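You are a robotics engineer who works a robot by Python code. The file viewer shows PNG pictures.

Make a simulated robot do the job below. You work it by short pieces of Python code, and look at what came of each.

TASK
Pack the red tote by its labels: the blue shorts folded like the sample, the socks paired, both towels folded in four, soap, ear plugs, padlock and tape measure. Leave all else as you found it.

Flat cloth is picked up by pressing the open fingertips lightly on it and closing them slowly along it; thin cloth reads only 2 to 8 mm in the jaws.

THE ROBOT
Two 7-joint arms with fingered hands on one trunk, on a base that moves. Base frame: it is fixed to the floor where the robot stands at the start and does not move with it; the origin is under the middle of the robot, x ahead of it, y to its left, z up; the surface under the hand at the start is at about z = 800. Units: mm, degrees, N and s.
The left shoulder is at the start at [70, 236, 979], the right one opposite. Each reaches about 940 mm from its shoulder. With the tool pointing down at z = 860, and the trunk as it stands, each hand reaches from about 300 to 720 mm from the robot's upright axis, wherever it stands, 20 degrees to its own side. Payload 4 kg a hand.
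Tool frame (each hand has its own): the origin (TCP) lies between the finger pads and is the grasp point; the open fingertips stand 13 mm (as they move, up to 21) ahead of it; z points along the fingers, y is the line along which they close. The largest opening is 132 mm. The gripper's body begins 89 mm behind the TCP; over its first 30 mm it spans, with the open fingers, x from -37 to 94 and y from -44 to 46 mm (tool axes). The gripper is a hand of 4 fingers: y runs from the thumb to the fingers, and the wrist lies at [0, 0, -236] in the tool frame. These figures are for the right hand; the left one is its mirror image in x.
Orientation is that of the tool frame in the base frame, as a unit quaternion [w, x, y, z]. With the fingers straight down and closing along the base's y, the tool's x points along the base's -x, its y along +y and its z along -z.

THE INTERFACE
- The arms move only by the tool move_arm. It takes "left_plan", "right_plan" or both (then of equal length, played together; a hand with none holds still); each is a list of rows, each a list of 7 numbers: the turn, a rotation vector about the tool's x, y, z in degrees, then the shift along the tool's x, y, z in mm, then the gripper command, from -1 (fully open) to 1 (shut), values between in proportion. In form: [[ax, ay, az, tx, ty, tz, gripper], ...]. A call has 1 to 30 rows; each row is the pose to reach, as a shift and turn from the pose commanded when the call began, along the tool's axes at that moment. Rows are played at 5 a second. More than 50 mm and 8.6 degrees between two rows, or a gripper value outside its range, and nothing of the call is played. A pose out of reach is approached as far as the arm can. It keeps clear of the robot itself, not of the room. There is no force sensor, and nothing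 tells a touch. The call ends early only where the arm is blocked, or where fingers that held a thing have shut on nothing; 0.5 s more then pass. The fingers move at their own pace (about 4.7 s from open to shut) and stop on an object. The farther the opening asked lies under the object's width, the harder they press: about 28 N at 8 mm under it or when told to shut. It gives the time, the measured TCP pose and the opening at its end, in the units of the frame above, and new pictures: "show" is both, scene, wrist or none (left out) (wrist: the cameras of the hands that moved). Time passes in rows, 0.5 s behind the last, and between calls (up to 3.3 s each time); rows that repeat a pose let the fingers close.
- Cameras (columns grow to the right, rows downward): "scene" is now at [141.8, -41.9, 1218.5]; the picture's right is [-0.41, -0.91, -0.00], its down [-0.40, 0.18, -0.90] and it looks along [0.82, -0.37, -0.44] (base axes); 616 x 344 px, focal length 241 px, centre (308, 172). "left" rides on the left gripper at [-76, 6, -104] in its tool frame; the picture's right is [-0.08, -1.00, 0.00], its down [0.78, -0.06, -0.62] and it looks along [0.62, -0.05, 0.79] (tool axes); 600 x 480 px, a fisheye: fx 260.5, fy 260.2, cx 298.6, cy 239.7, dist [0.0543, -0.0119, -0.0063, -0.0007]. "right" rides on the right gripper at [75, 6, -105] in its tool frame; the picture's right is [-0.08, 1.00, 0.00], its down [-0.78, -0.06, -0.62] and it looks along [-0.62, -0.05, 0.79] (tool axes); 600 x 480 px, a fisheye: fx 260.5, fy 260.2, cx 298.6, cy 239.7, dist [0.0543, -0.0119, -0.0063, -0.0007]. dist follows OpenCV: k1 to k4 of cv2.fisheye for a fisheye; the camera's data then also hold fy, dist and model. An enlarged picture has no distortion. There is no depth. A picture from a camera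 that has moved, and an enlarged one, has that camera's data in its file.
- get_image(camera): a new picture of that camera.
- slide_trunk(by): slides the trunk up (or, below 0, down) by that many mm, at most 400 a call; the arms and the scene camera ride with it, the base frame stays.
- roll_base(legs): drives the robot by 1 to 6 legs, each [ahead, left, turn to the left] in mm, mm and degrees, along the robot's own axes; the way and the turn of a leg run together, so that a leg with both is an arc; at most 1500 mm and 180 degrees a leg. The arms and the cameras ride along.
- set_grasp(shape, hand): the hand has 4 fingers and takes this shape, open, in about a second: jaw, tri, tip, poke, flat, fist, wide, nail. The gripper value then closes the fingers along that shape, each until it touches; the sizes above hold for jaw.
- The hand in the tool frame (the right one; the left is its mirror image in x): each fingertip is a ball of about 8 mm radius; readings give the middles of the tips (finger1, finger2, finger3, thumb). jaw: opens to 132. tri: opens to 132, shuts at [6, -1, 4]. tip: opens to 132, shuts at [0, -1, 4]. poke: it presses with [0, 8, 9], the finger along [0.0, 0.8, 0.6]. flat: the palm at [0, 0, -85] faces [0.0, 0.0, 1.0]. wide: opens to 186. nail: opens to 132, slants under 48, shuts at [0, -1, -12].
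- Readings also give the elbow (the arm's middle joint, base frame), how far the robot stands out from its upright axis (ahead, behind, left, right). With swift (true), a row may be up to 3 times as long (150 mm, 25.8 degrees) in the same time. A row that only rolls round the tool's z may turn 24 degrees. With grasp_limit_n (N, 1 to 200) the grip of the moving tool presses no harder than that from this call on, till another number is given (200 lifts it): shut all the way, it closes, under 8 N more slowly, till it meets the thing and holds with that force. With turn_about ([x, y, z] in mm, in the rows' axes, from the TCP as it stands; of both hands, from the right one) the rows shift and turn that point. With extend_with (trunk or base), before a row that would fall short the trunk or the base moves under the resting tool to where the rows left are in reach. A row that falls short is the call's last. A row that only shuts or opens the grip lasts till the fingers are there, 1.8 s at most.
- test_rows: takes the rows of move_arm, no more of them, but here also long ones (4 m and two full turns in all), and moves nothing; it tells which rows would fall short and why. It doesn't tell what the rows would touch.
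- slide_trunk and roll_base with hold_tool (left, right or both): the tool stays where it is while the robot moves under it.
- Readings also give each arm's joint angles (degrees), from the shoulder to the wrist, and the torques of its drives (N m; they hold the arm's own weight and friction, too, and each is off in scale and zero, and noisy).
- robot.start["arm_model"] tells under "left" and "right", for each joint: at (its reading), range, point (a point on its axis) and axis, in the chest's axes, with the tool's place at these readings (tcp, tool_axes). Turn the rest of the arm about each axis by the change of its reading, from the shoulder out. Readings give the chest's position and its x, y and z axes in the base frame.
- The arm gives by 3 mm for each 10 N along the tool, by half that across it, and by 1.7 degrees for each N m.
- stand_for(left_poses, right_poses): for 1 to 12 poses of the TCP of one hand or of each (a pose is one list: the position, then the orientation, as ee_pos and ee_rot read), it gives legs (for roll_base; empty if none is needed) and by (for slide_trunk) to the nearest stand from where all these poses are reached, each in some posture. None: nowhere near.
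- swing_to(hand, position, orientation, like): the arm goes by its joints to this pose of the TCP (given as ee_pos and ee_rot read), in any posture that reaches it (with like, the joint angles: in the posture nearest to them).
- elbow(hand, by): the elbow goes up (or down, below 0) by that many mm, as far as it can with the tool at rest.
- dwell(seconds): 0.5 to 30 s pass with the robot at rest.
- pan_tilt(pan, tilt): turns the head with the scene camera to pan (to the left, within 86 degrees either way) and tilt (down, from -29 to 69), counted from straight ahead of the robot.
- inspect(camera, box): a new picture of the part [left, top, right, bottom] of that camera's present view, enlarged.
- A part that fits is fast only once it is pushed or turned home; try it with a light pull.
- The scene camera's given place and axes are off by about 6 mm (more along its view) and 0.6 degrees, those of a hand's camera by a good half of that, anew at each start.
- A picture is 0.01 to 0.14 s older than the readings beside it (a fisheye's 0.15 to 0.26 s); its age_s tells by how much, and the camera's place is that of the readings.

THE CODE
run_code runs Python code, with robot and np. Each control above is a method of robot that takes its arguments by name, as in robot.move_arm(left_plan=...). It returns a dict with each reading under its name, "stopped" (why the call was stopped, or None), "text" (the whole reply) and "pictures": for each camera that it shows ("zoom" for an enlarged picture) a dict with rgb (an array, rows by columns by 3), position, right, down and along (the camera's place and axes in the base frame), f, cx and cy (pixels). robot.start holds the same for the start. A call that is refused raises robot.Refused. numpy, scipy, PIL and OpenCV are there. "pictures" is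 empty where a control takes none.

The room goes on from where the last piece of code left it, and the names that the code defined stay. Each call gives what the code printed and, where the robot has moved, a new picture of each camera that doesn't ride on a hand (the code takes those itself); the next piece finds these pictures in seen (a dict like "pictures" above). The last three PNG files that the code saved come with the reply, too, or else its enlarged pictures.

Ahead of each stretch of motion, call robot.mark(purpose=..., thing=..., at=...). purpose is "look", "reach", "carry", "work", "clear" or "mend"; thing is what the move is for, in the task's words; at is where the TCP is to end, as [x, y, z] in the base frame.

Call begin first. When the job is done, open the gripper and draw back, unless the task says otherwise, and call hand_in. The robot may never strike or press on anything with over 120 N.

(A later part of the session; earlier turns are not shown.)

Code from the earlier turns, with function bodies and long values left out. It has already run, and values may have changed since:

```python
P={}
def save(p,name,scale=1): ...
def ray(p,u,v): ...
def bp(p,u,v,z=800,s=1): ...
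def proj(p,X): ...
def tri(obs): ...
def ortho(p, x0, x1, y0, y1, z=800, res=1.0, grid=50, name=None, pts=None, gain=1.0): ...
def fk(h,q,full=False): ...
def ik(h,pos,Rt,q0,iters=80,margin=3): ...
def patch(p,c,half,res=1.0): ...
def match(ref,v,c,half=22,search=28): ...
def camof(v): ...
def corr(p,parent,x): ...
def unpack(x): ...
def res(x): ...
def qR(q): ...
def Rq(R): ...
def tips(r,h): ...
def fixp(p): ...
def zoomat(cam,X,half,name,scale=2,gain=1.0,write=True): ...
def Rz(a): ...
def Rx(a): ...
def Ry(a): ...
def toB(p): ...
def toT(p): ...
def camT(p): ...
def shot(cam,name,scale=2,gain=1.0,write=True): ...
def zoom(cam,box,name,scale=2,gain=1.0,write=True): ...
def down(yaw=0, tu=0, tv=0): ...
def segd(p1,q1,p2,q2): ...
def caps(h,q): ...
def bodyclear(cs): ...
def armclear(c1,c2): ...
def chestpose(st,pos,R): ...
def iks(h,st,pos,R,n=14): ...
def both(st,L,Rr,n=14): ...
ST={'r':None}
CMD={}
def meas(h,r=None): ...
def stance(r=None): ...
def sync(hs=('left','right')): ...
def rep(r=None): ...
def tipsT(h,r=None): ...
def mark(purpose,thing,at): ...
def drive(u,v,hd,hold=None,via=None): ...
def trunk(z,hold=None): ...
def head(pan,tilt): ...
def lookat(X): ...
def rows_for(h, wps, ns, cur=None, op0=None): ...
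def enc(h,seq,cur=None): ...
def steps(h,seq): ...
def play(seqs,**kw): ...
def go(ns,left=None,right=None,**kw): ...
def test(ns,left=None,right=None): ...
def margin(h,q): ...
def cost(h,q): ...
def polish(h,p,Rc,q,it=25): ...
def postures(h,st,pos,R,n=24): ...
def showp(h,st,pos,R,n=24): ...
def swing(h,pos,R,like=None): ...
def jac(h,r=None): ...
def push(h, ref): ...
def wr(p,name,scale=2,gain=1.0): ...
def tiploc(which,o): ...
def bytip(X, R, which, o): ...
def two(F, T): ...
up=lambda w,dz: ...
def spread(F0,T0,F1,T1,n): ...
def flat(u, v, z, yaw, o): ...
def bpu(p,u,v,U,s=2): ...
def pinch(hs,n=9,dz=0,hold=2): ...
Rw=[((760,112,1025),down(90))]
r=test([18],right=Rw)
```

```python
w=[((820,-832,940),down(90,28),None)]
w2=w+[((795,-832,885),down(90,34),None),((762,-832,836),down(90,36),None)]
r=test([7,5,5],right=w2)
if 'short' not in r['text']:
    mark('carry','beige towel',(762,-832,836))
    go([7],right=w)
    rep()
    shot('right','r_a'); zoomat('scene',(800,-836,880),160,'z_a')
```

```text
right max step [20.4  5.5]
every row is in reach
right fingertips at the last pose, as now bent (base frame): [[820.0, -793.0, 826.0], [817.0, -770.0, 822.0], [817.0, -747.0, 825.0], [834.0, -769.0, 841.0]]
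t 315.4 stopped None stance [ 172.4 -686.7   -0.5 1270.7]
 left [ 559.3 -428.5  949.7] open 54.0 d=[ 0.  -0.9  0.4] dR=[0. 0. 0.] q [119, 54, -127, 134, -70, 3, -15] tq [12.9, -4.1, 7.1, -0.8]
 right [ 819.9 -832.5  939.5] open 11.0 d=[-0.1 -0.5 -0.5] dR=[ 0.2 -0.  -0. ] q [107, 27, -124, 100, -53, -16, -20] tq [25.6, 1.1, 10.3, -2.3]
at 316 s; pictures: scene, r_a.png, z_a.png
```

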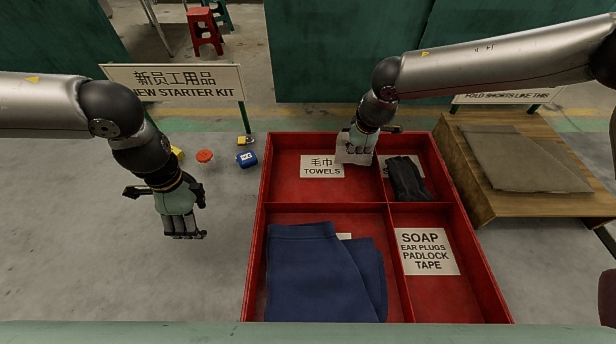

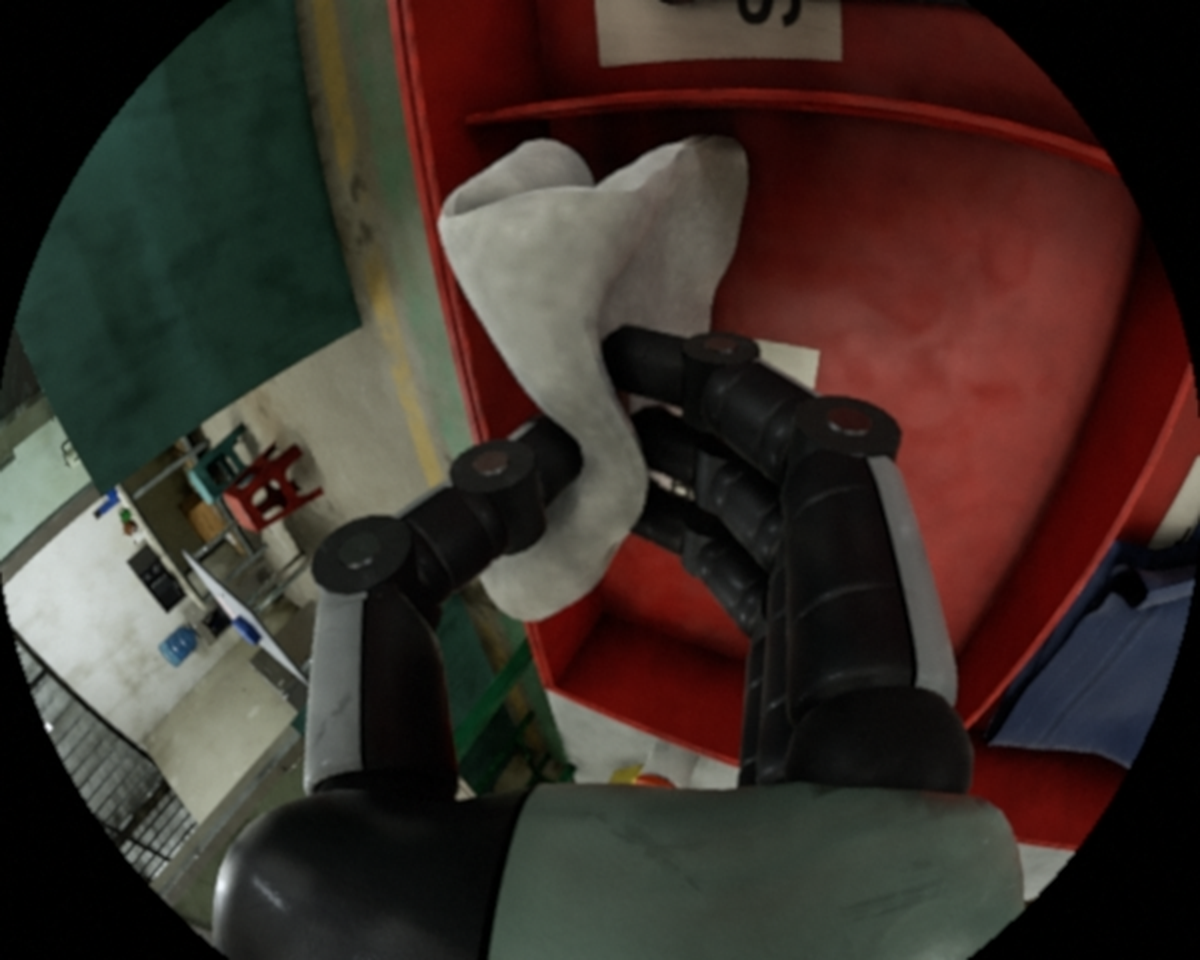

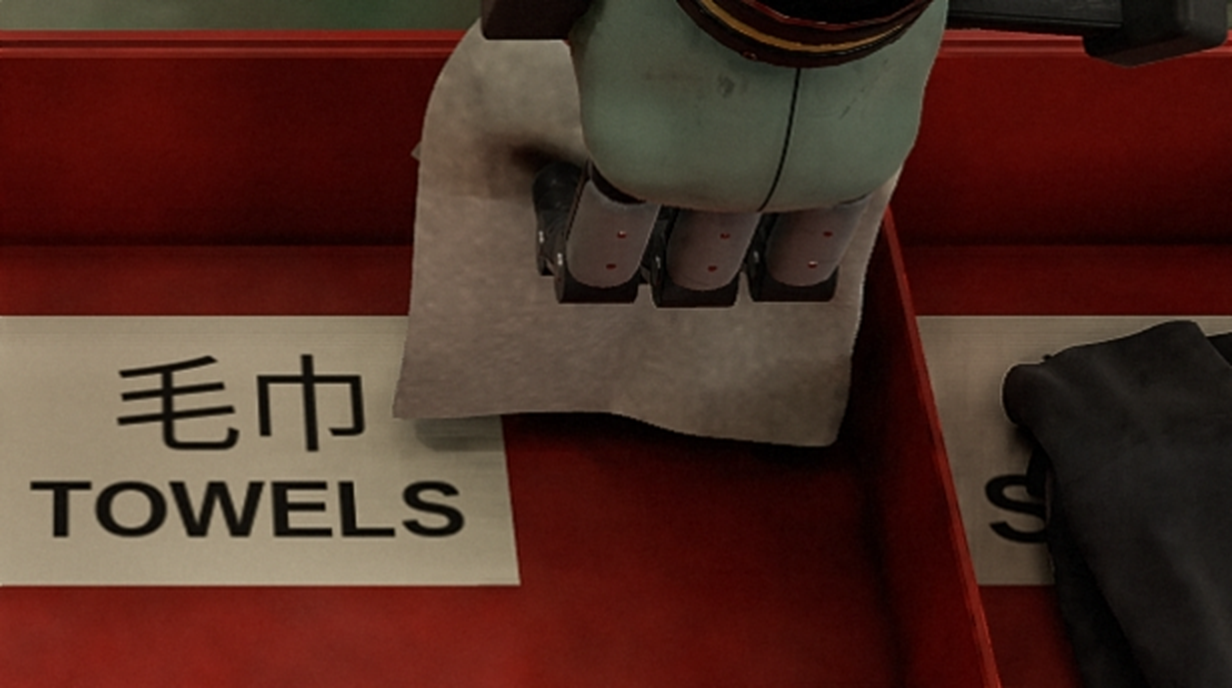

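```python
print(tri([('z_a',835,445,2),('r_a',735,142,2)]))
for z in (810,820,830,845):
    print(z,bp('r_a',735,142,z,2).round(),bp('r_a',545,142,z,2).round(),bp('z_a',835,445,z,2).round(),bp('z_a',395,417,z,2).round())
```

```text
(array([ 820. , -904.1,  819.4]), [2.2, 2.2])
810 [ 824. -902.  810.] [ 913. -905.  810.] [ 826. -909.  810.] [ 836. -782.  810.]
820 [ 821. -902.  820.] [ 907. -906.  820.] [ 818. -906.  820.] [ 828. -781.  820.]
830 [ 819. -903.  830.] [ 900. -906.  830.] [ 810. -902.  830.] [ 820. -780.  830.]
845 [ 815. -903.  845.] [ 890. -906.  845.] [ 798. -897.  845.] [ 808. -778.  845.]
at 316 s; pictures: none, as the robot has not moved
```

```python
w=[((850,-832,930),down(90,30),None),((835,-832,905),down(90,31),None),((790,-832,862),down(90,32),None),((746,-832,833),down(90,32),None)]
ns=[3,3,4,5]
r=test(ns,right=w)
if 'short' not in r['text']:
    mark('carry','beige towel',(746,-832,833))
    go(ns,right=w)
    rep()
    shot('right','r_a'); zoomat('scene',(790,-836,830),160,'z_a')
```

```text
right max step [17.1  0.8]
every row is in reach
right fingertips at the last pose, as now bent (base frame): [[804.0, -794.0, 824.0], [800.0, -772.0, 821.0], [800.0, -749.0, 824.0], [820.0, -770.0, 838.0]]
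t 320.3 stopped None stance [ 172.5 -686.7   -0.5 1271.3]
 left [ 559.5 -428.6  949.6] open 54.0 d=[ 0.2 -1.   0.3] dR=[ 0.2 -0.  -0. ] q [119, 54, -127, 134, -70, 3, -15] tq [13.1, -3.8, 7.0, -0.8]
 right [ 745.8 -832.9  832.7] open 11.0 d=[-0.2 -0.9 -0.3] dR=[0.1 0.  0. ] q [91, 31, -123, 108, -48, -40, -20] tq [23.2, 0.6, 10.0, -0.2]
at 320 s; pictures: scene, r_a.png, z_a.png
```

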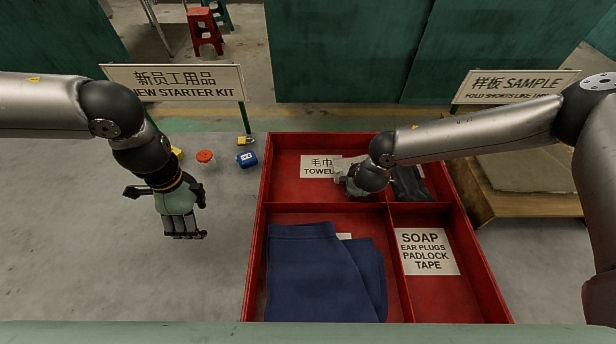

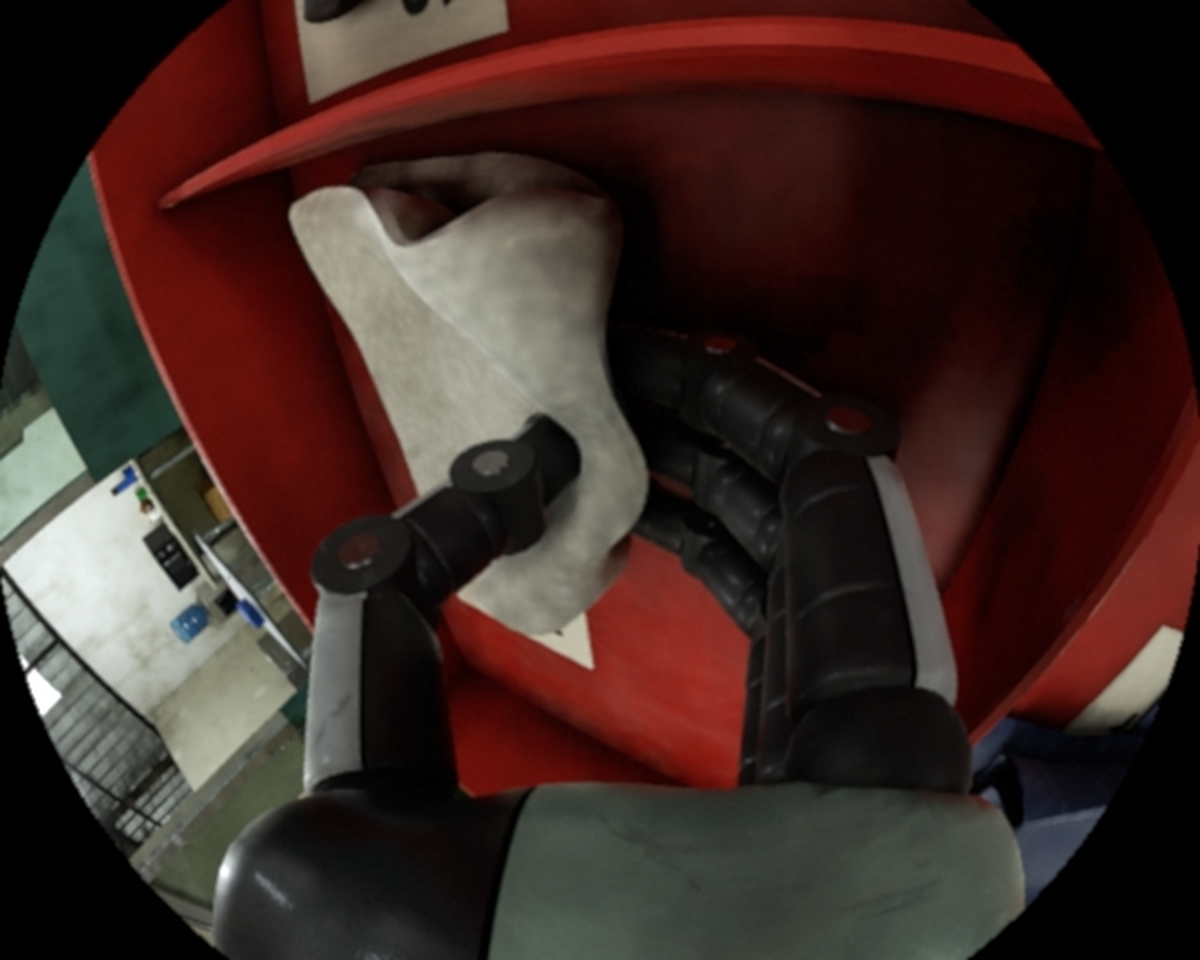

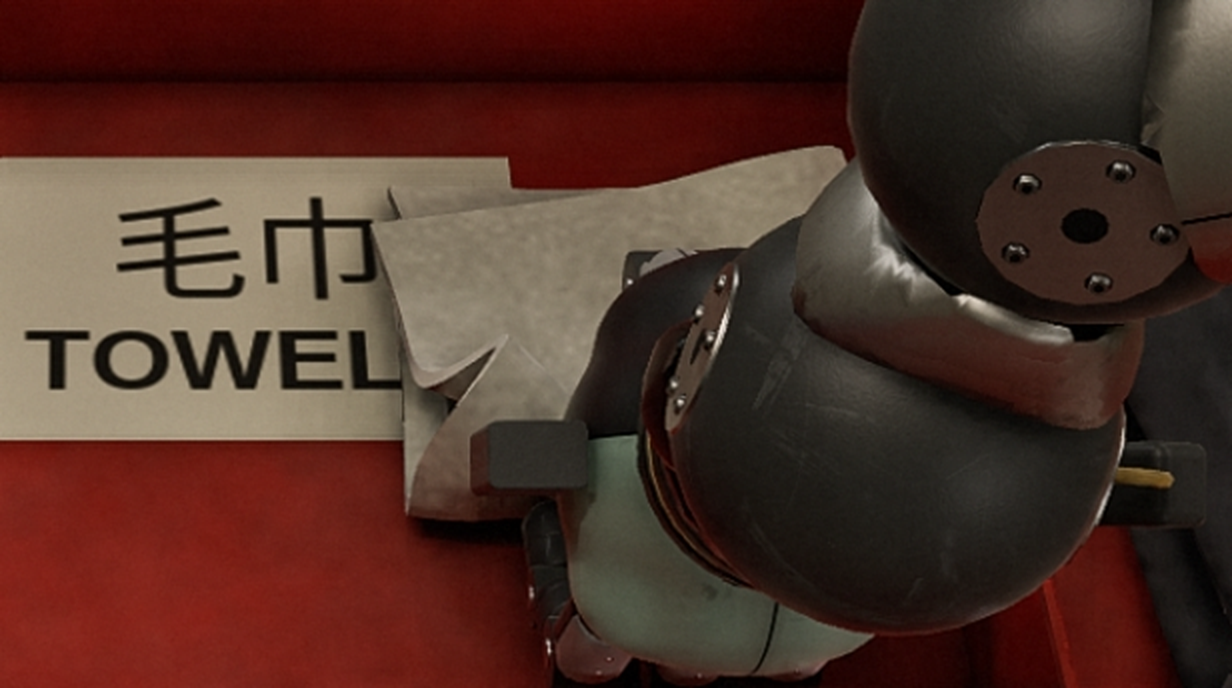

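```python
tp=tipsT('right'); print(tp.round(1))
T0=tp[3]-[0,0,8]; F0=tp[1]-[0,0,8]; v=-832
w=[two((T0[0]-46,v,826),(T0[0]+2,v,830)),
   two((T0[0]-68,v,846),(T0[0]-20,v,828)),
   two((T0[0]-92,v,864),(T0[0]-46,v,830)),
   ((690,-850,930),down(90,-8),45),
   ((600,-900,1000),down(90,0),54)]
for x in w: print(np.round(x[0]),round(x[2]))
ns=[5,5,4,5,5]
r=test(ns,right=w)
```

```text
[[ 739.4 -855.4  824.1]
 [ 736.1 -832.9  821. ]
 [ 738.4 -809.7  823.1]
 [ 757.2 -833.1  836.7]]
[ 735. -832.  840.] 31
[ 714. -832.  849.] 34
[ 690. -832.  859.] 40
[ 690 -850  930] 45
[ 600 -900 1000] 54
right max step [32.6  8.4]
right hand would fall short: row 13, 14, 15 (row 13: joint 3, 5 at its end (1 is at the shoulder); short by 6.0 mm and 4.0 degrees; another posture of the arm reaches the last pose; with extend_with the robot looks for a place from which the rows are in reach)
right fingertips at the last pose, as now bent (base frame): [[661.0, -874.0, 996.0], [655.0, -852.0, 995.0], [656.0, -829.0, 996.0], [681.0, -850.0, 998.0]]
at 320 s; pictures: scene
```

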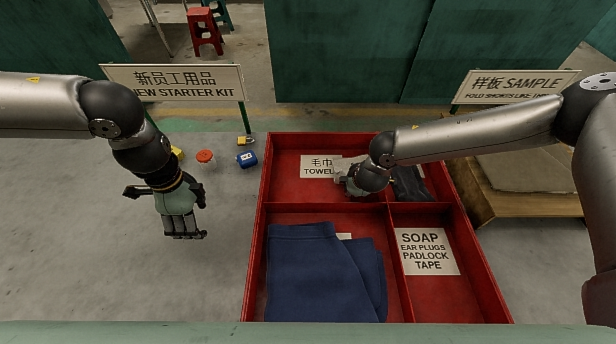

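```python
w=[two((T0[0]-46,v,826),(T0[0]+2,v,830)),
   two((T0[0]-70,v,838),(T0[0]-20,v,828)),
   two((T0[0]-96,v,849),(T0[0]-46,v,831)),
   ((680,-850,925),down(90,-8),45),
   ((600,-920,1000),down(90,0),54)]
ns=[5,5,4,5,5]
r=test(ns,right=w)
if 'short' not in r['text']:
    mark('clear','beige towel',(600,-920,1000))
    go(ns,right=w)
    rep()
    shot('right','r_a'); zoomat('scene',(790,-836,830),160,'z_a')
```

```text
right max step [33.1  7.1]
every row is in reach
right fingertips at the last pose, as now bent (base frame): [[662.0, -894.0, 996.0], [656.0, -872.0, 995.0], [657.0, -849.0, 996.0], [682.0, -870.0, 998.0]]
t 326.1 stopped None stance [ 172.5 -686.7   -0.5 1270.2]
 left [ 558.9 -429.4  950.3] open 54.0 d=[-0.3 -1.8  1. ] dR=[ 0.2 -0.  -0. ] q [119, 54, -127, 134, -70, 3, -15] tq [13.1, -4.0, 7.2, -1.1]
 right [ 598.9 -921.6  999.9] open 53.2 d=[-1.1 -1.6 -0.1] dR=[ 0.2 -0.   0.1] q [120, 49, -118, 127, -74, 12, -15] tq [18.4, -2.3, 10.1, -1.9]
at 326 s; pictures: scene, r_a.png, z_a.png
```

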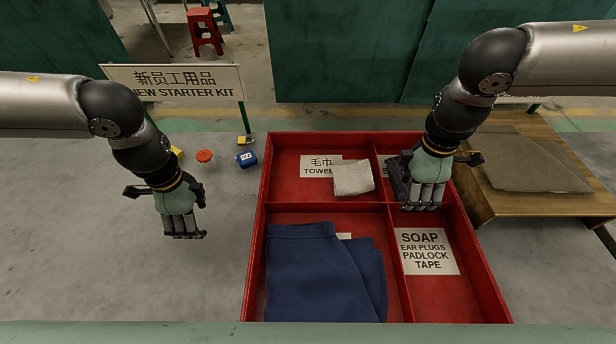

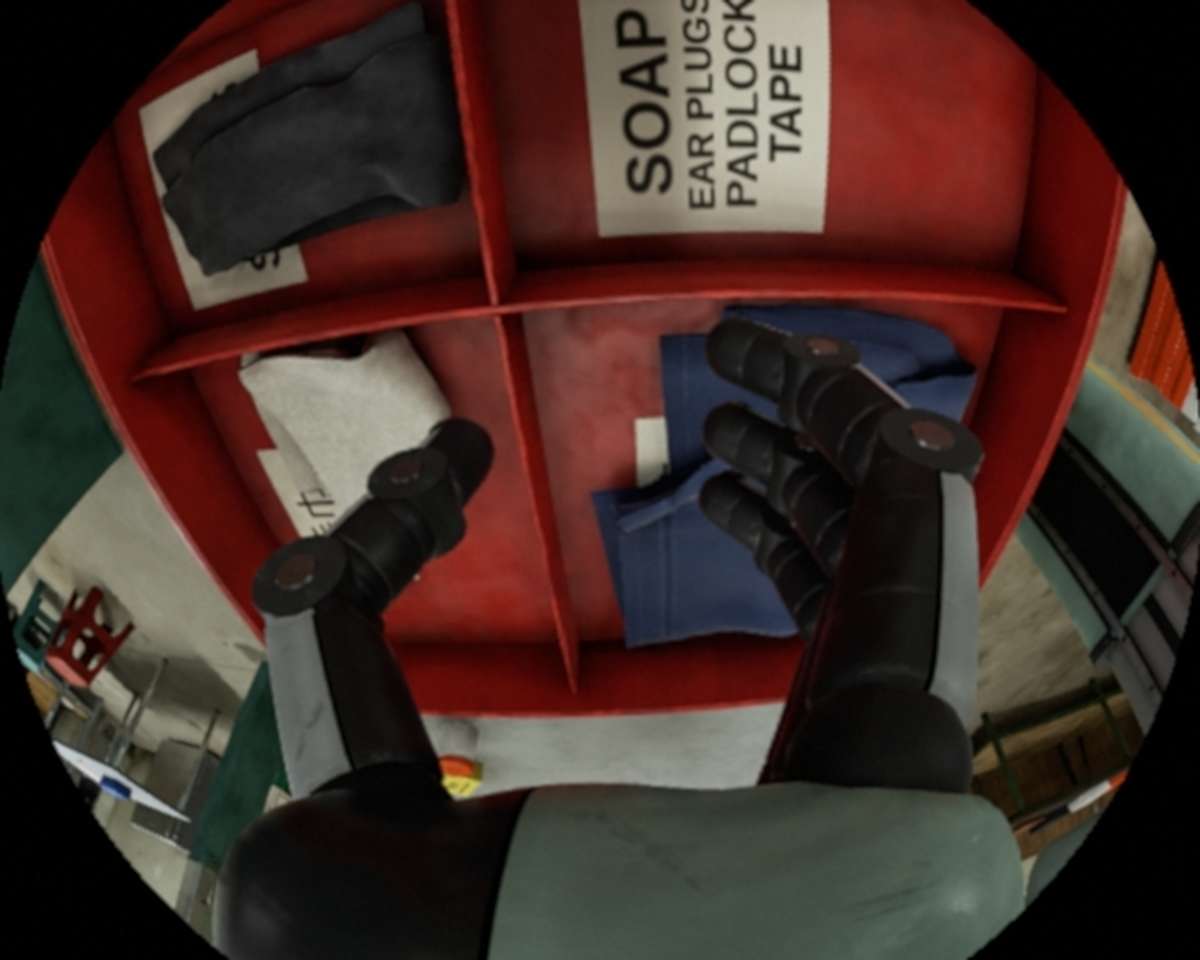

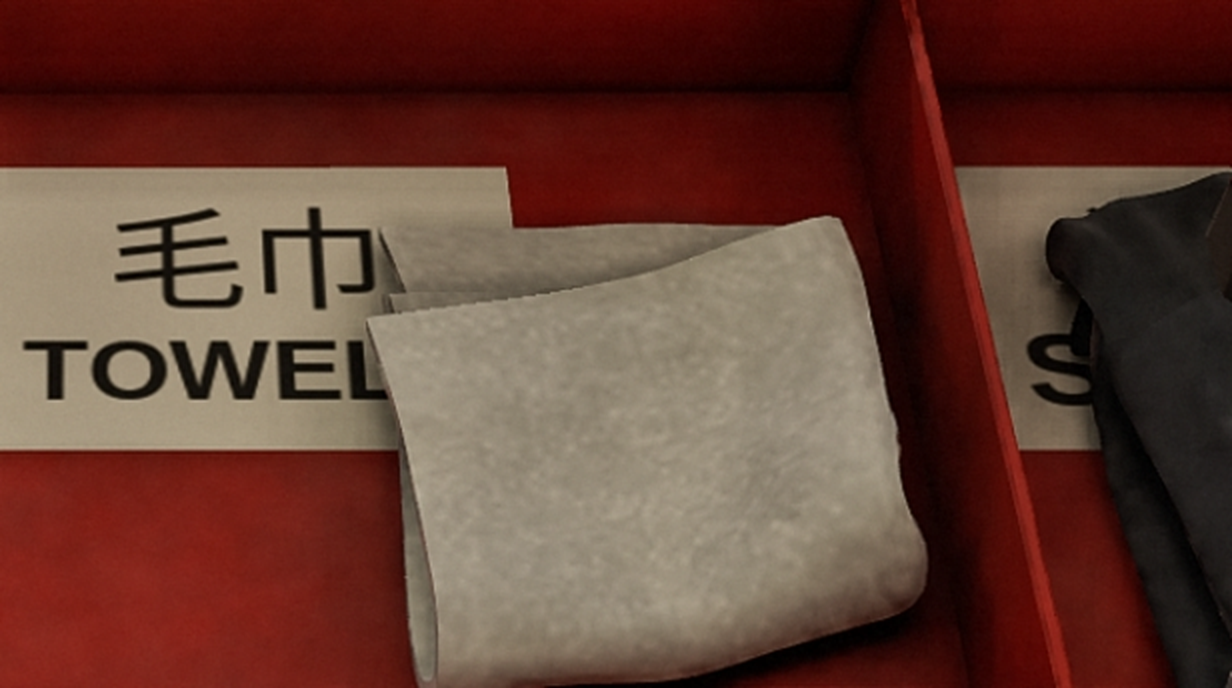

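```python
zoomat('scene',(775,-836,815),130,'z_b')
ortho('z_b',660,910,-930,-740,z=818,res=0.3,grid=20,name='o_b')
zoomat('left',(775,-836,815),160,'z_l')
for nm,px in dict(bl=(380,228),tl=(367,318),ml=(390,295),tr=(833,217),nr=(922,595),nl=(430,685)).items():
    print(nm,[bp('z_a',*px,z,2).round()[:2].tolist() for z in (808,820,835)])
```

```text
bl [[854.0, -776.0], [844.0, -775.0], [832.0, -773.0]]
tl [[822.0, -771.0], [813.0, -769.0], [801.0, -768.0]]
ml [[830.0, -778.0], [821.0, -776.0], [808.0, -774.0]]
tr [[858.0, -904.0], [848.0, -900.0], [836.0, -895.0]]
nr [[731.0, -908.0], [724.0, -904.0], [714.0, -899.0]]
nl [[704.0, -780.0], [697.0, -778.0], [688.0, -776.0]]
at 326 s; pictures: z_b.png, o_b.png, z_l.png
```

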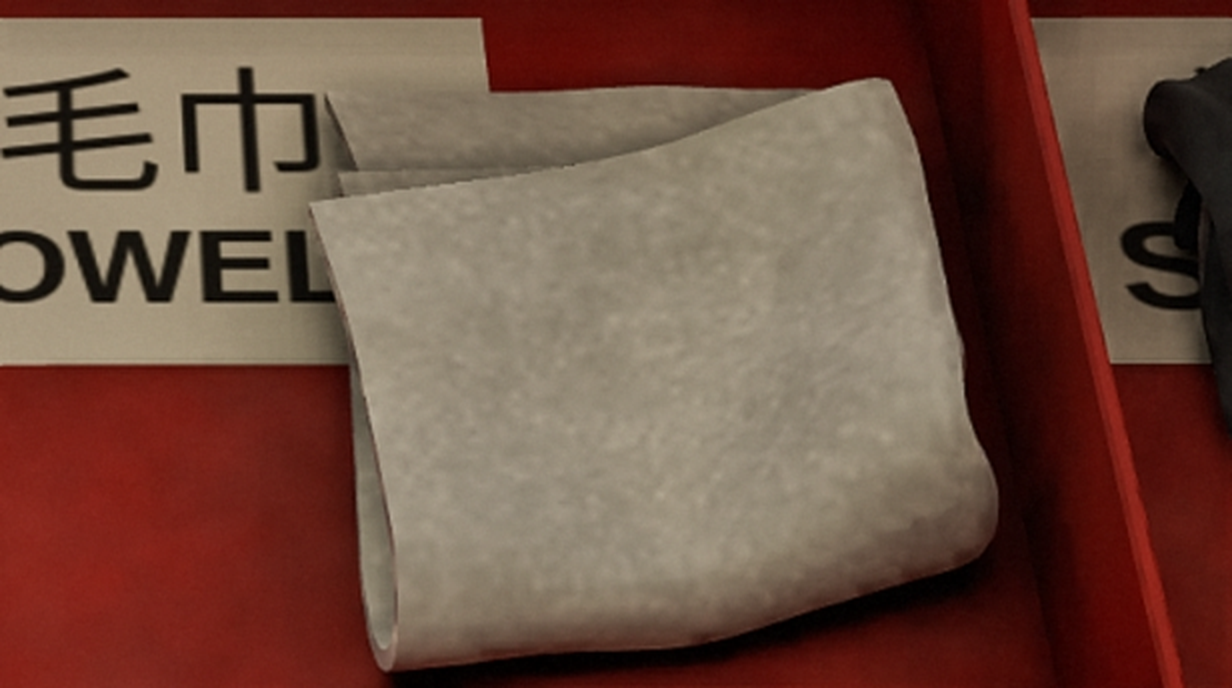

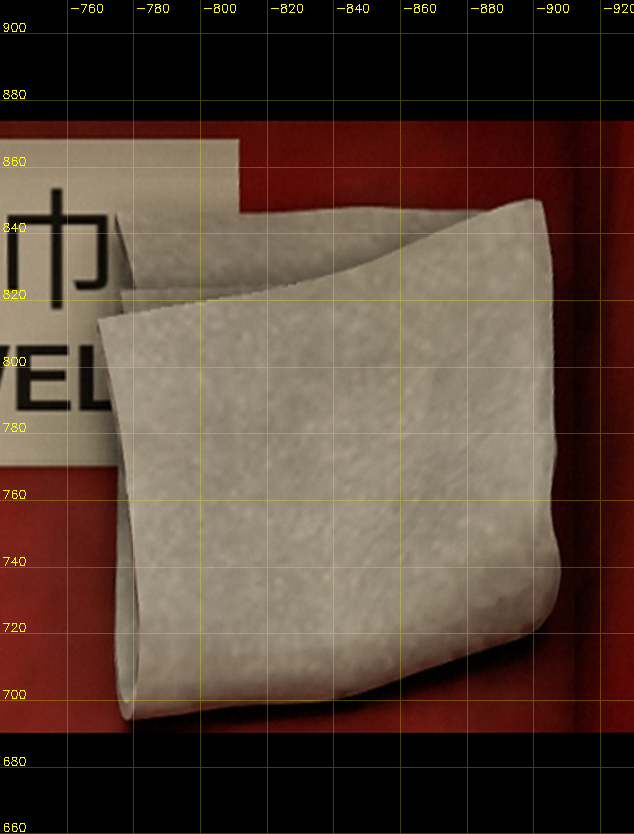

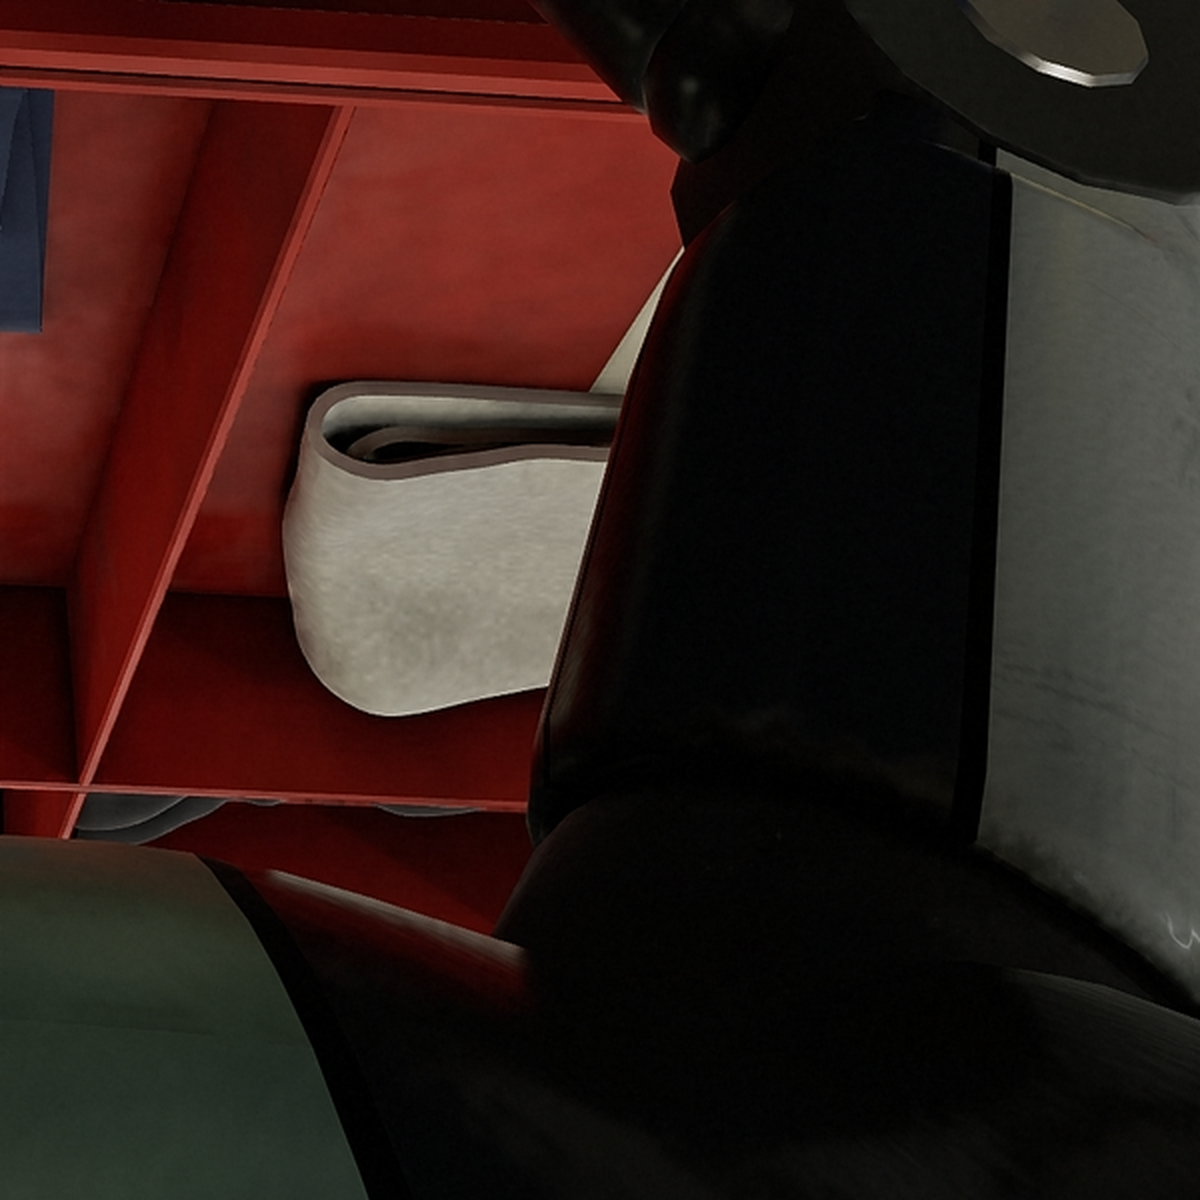

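```python
def bpv(name,px,py,v,s=2):
    p=P[name]; o,d=ray(p,(px+.5)/s-.5,(py+.5)/s-.5); return o+d*(v-o[1])/d[1]
for nm,px,v in [('bottom lower',(450,384),-776),('bottom lower',(600,395),-776),('loop tip',(308,430),-778),('top upper',(385,479),-782),('top upper',(450,473),-781),('top upper',(520,462),-778),('top upper',(600,462),-774),('inner loop',(350,450),-785),('inner',(450,430),-783),('inner',(600,432),-781)]:
    print(nm,bpv('z_l',*px,v).round(1))
print(bp('z_l',450,384,805,2).round(1),bp('z_l',600,395,805,2).round(1))
zoomat('right',(790,-820,815),110,'z_r')
```

```text
bottom lower [ 744.1 -776.   812.7]
bottom lower [ 788.  -776.   813.9]
loop tip [ 700.2 -778.   827.3]
top upper [ 720.7 -782.   838.3]
top upper [ 739.2 -781.   836.3]
top upper [ 758.9 -778.   833.8]
top upper [ 779.9 -774.   834.8]
inner loop [ 713.6 -785.   828.9]
inner [ 743.5 -783.   822.7]
inner [ 786.8 -781.   822.3]
[ 750.3 -789.4  805. ] [ 796.7 -791.5  805. ]
at 326 s; pictures: z_r.png
```

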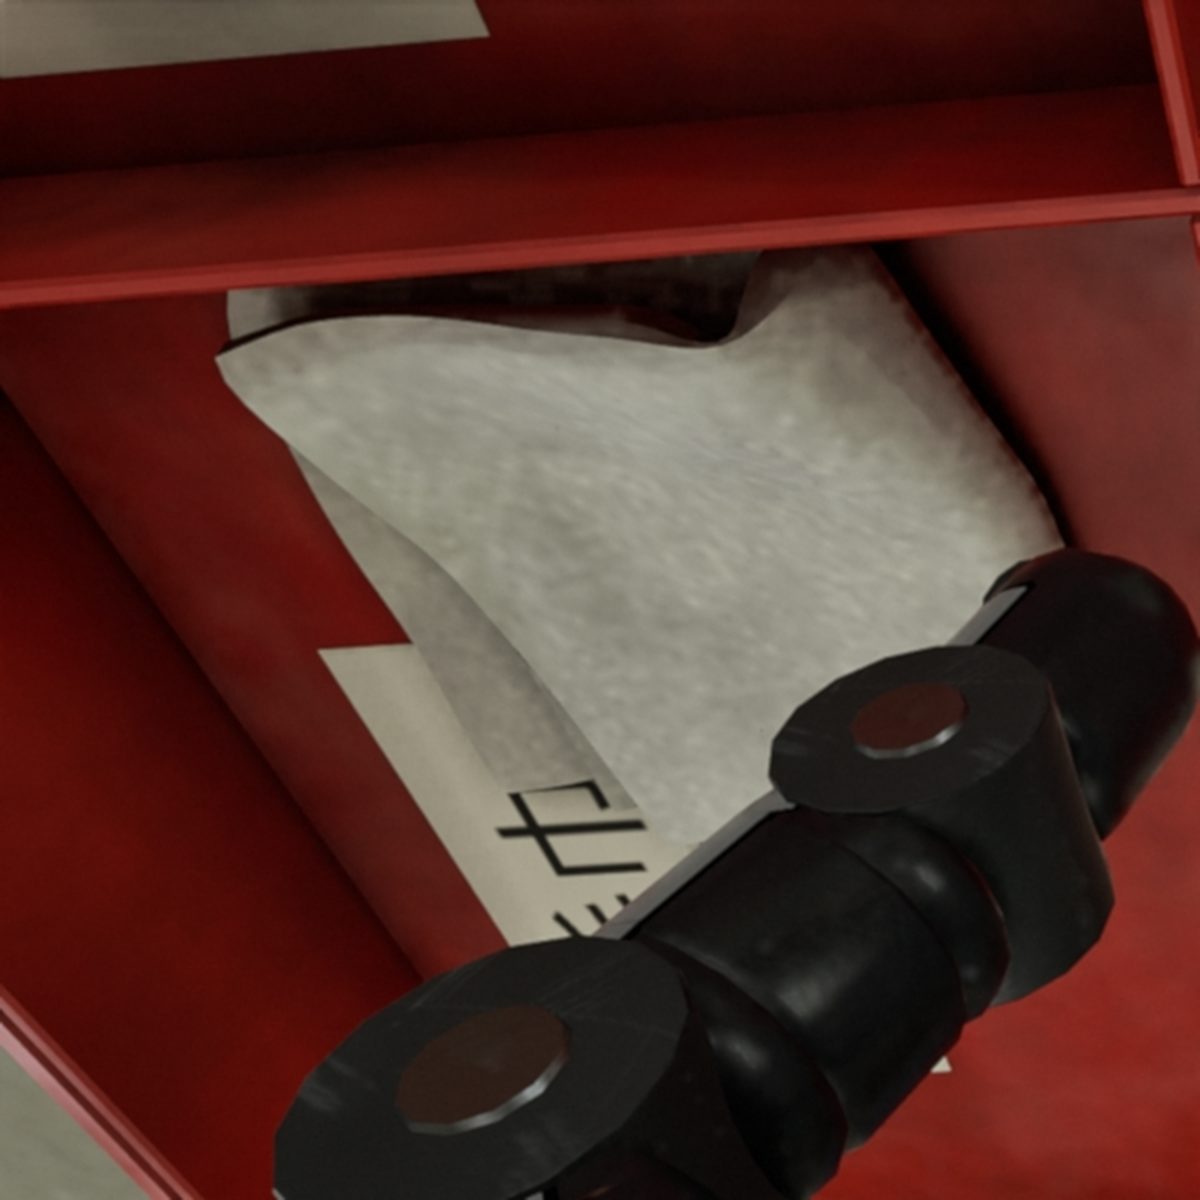

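```python
print(tri([('z_b',328,93,2),('z_r',497,795,2)]))
print(tri([('z_b',309,203,2),('z_r',668,845,2)]))
print(tri([('z_b',885,78,2),('z_r',217,357,2)]))
print('label corner',tri([('z_b',482,18,2),('z_r',319,650,2)]))
ortho('z_r',660,910,-930,-740,z=812,res=0.3,grid=20,name='o_r')
```

```text
(array([ 855.2, -776.5,  812. ]), [3.3, 3.3])
(array([ 811.8, -768.6,  825.1]), [2.5, 2.5])
(array([ 837.6, -896.3,  835.4]), [1.6, 1.6])
label corner (array([ 883.2, -814.8,  804.5]), [2.4, 2.4])
at 326 s; pictures: o_r.png
```

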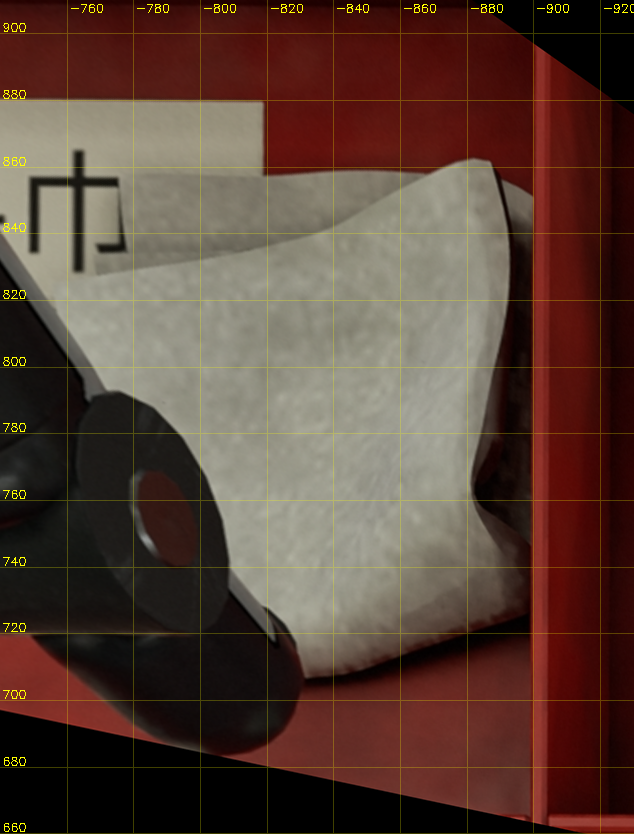

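```python
v=-799
F0=(728,v,821.5); T0=(849,v,810.5); F1=(757,v,821.5)
a=two(F0,T0); print(a[0].round(),a[2])
w=[((760,-820,920),a[1],a[2]),up(a,28),up(a,8),a]
ns=[8,4,3,3]
r=test(ns,right=w)
if 'short' not in r['text']:
    mark('reach','beige towel',a[0])
    go(ns,right=w,grasp_limit_n=200)
    rep(); print(tipsT('right').round(1))
    shot('right','r_a'); zoomat('left',(775,-816,815),160,'z_l')
```

```text
[ 789. -799.  828.] 104.28250902907793
right max step [33.   1.2]
every row is in reach
right fingertips at the last pose, as now bent (base frame): [[815.0, -760.0, 827.0], [814.0, -737.0, 827.0], [812.0, -715.0, 827.0], [884.0, -732.0, 821.0]]
t 329.8 stopped None stance [ 172.4 -686.7   -0.5 1271. ]
 left [ 559.3 -428.2  949.6] open 54.0 d=[ 0.1 -0.6  0.3] dR=[0. 0. 0.] q [119, 54, -127, 134, -70, 3, -15] tq [12.7, -4.4, 7.3, -0.9]
 right [ 788.6 -798.4  829. ] open 104.0 d=[0.  0.6 0.8] dR=[ 0.3  0.1 -0.1] q [91, 6, -126, 57, -63, 25, -36] tq [28.5, 0.6, 7.5, -3.2]
[[ 728.2 -821.6  829. ]
 [ 728.6 -798.   830.3]
 [ 728.1 -775.3  829.6]
 [ 850.2 -798.9  819.2]]
at 330 s; pictures: scene, r_a.png, z_l.png
```

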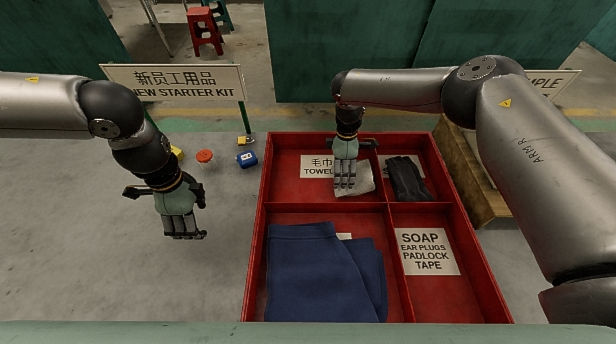

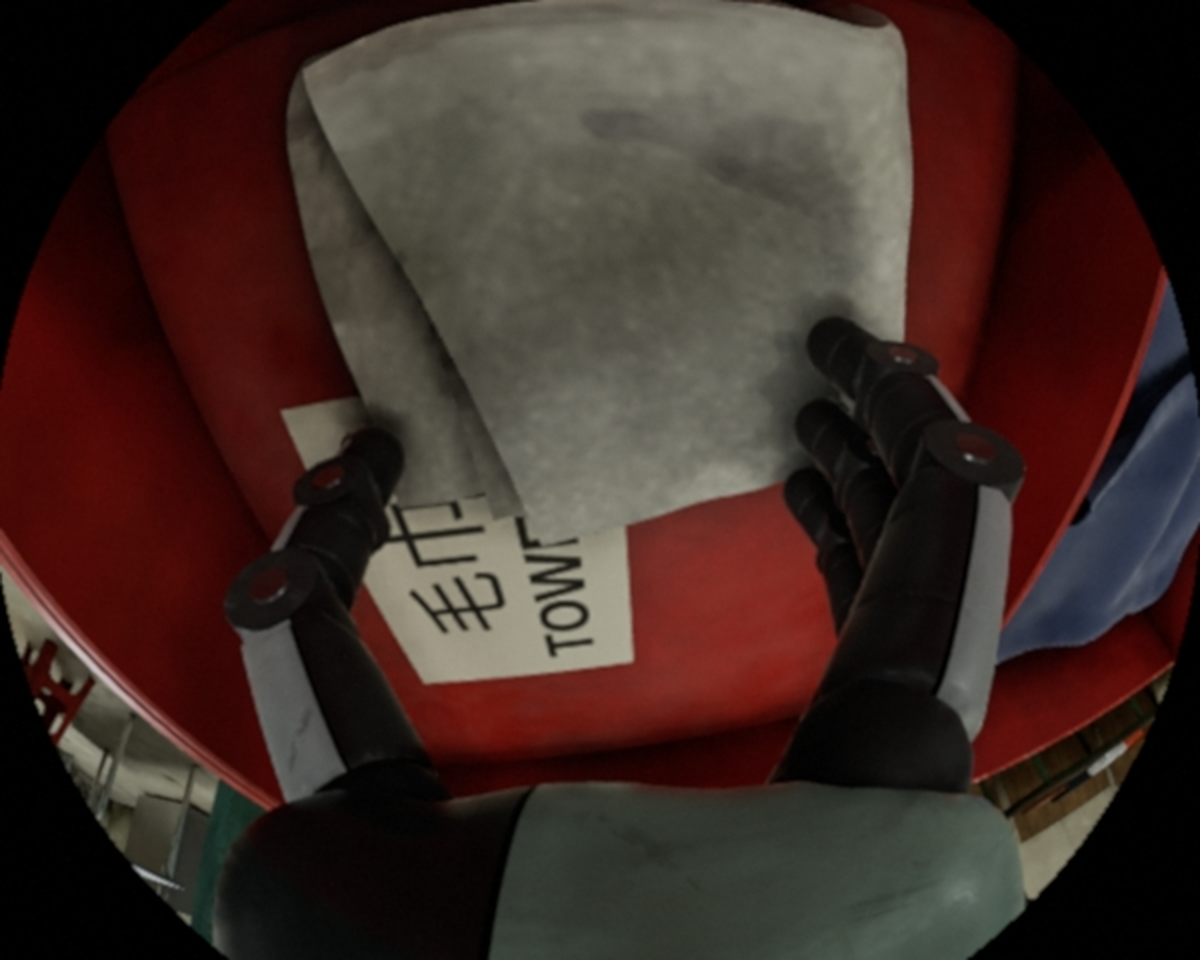

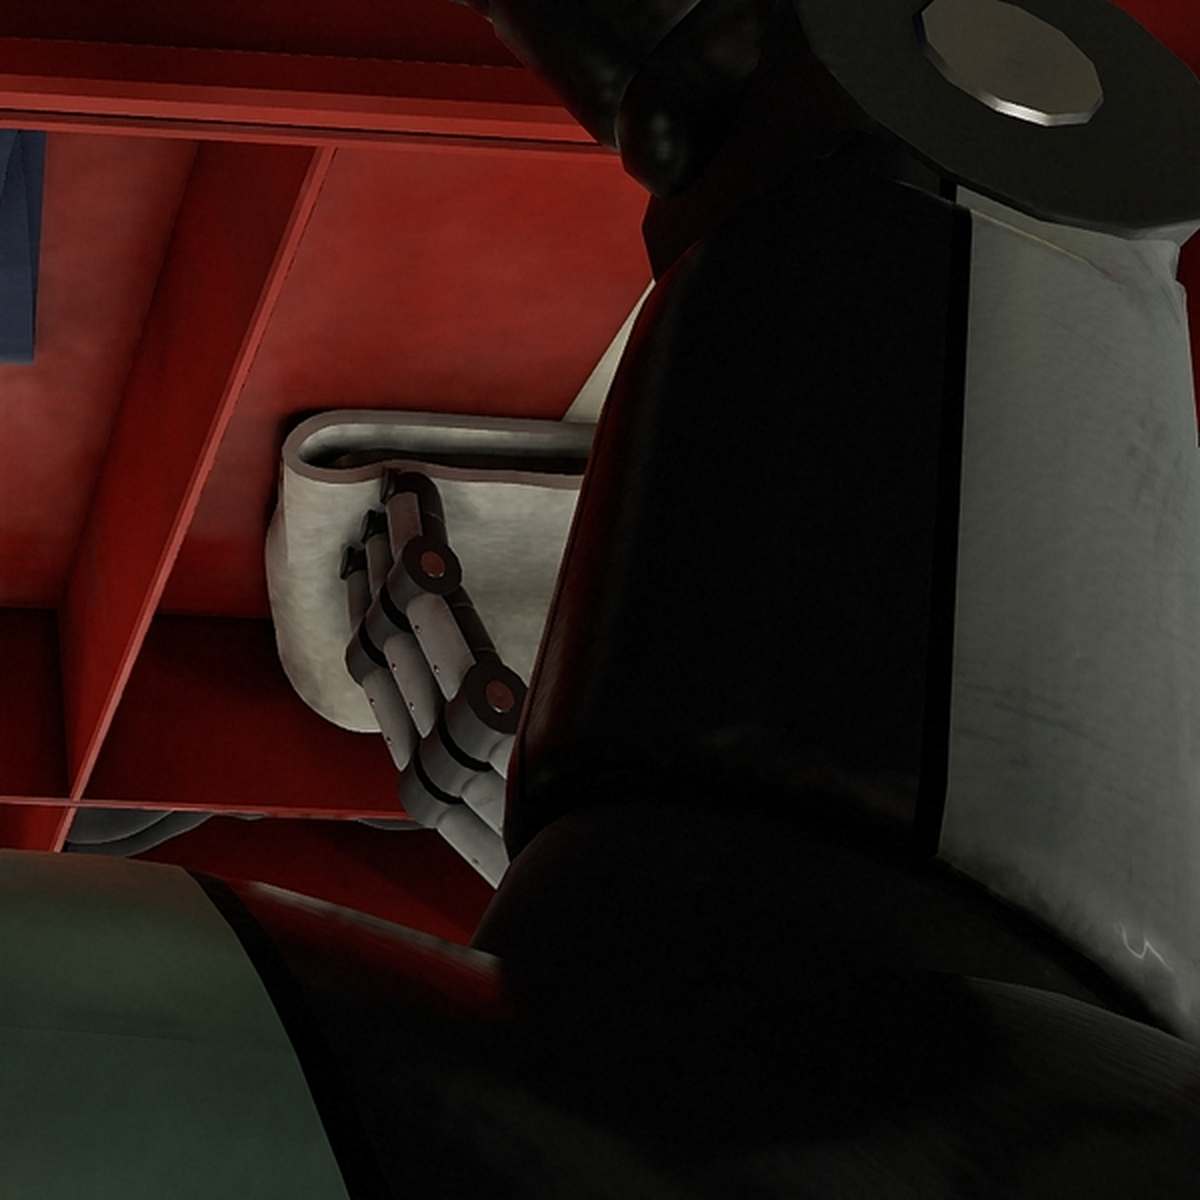

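```python
T1=(849,v,809); F1=(759,v,822.5)
w=spread(F0,(849,v,809),F1,T1,8)
mark('work','beige towel',w[-1][0])
play({'right':w})
rep(); print(tipsT('right').round(1))
shot('right','r_a'); zoomat('left',(775,-816,815),160,'z_l')
```

```text
t 332.5 stopped None stance [ 172.5 -686.7   -0.5 1271. ]
 left [ 559.3 -428.2  949.6] open 54.0 d=[ 0.1 -0.6  0.3] dR=[0. 0. 0.] q [119, 54, -127, 134, -70, 3, -15] tq [12.9, -3.8, 7.1, -0.9]
 right [ 804.7 -798.8  828.8] open 73.6 d=[0.4 0.2 0.8] dR=[0.1 0.  0. ] q [89, -2, -134, 39, -66, 38, -43] tq [30.2, 1.4, 4.7, -3.4]
[[ 759.2 -821.5  831.7]
 [ 758.4 -799.1  832.3]
 [ 760.2 -776.2  830.5]
 [ 849.1 -797.9  818. ]]
at 333 s; pictures: scene, r_a.png, z_l.png
```

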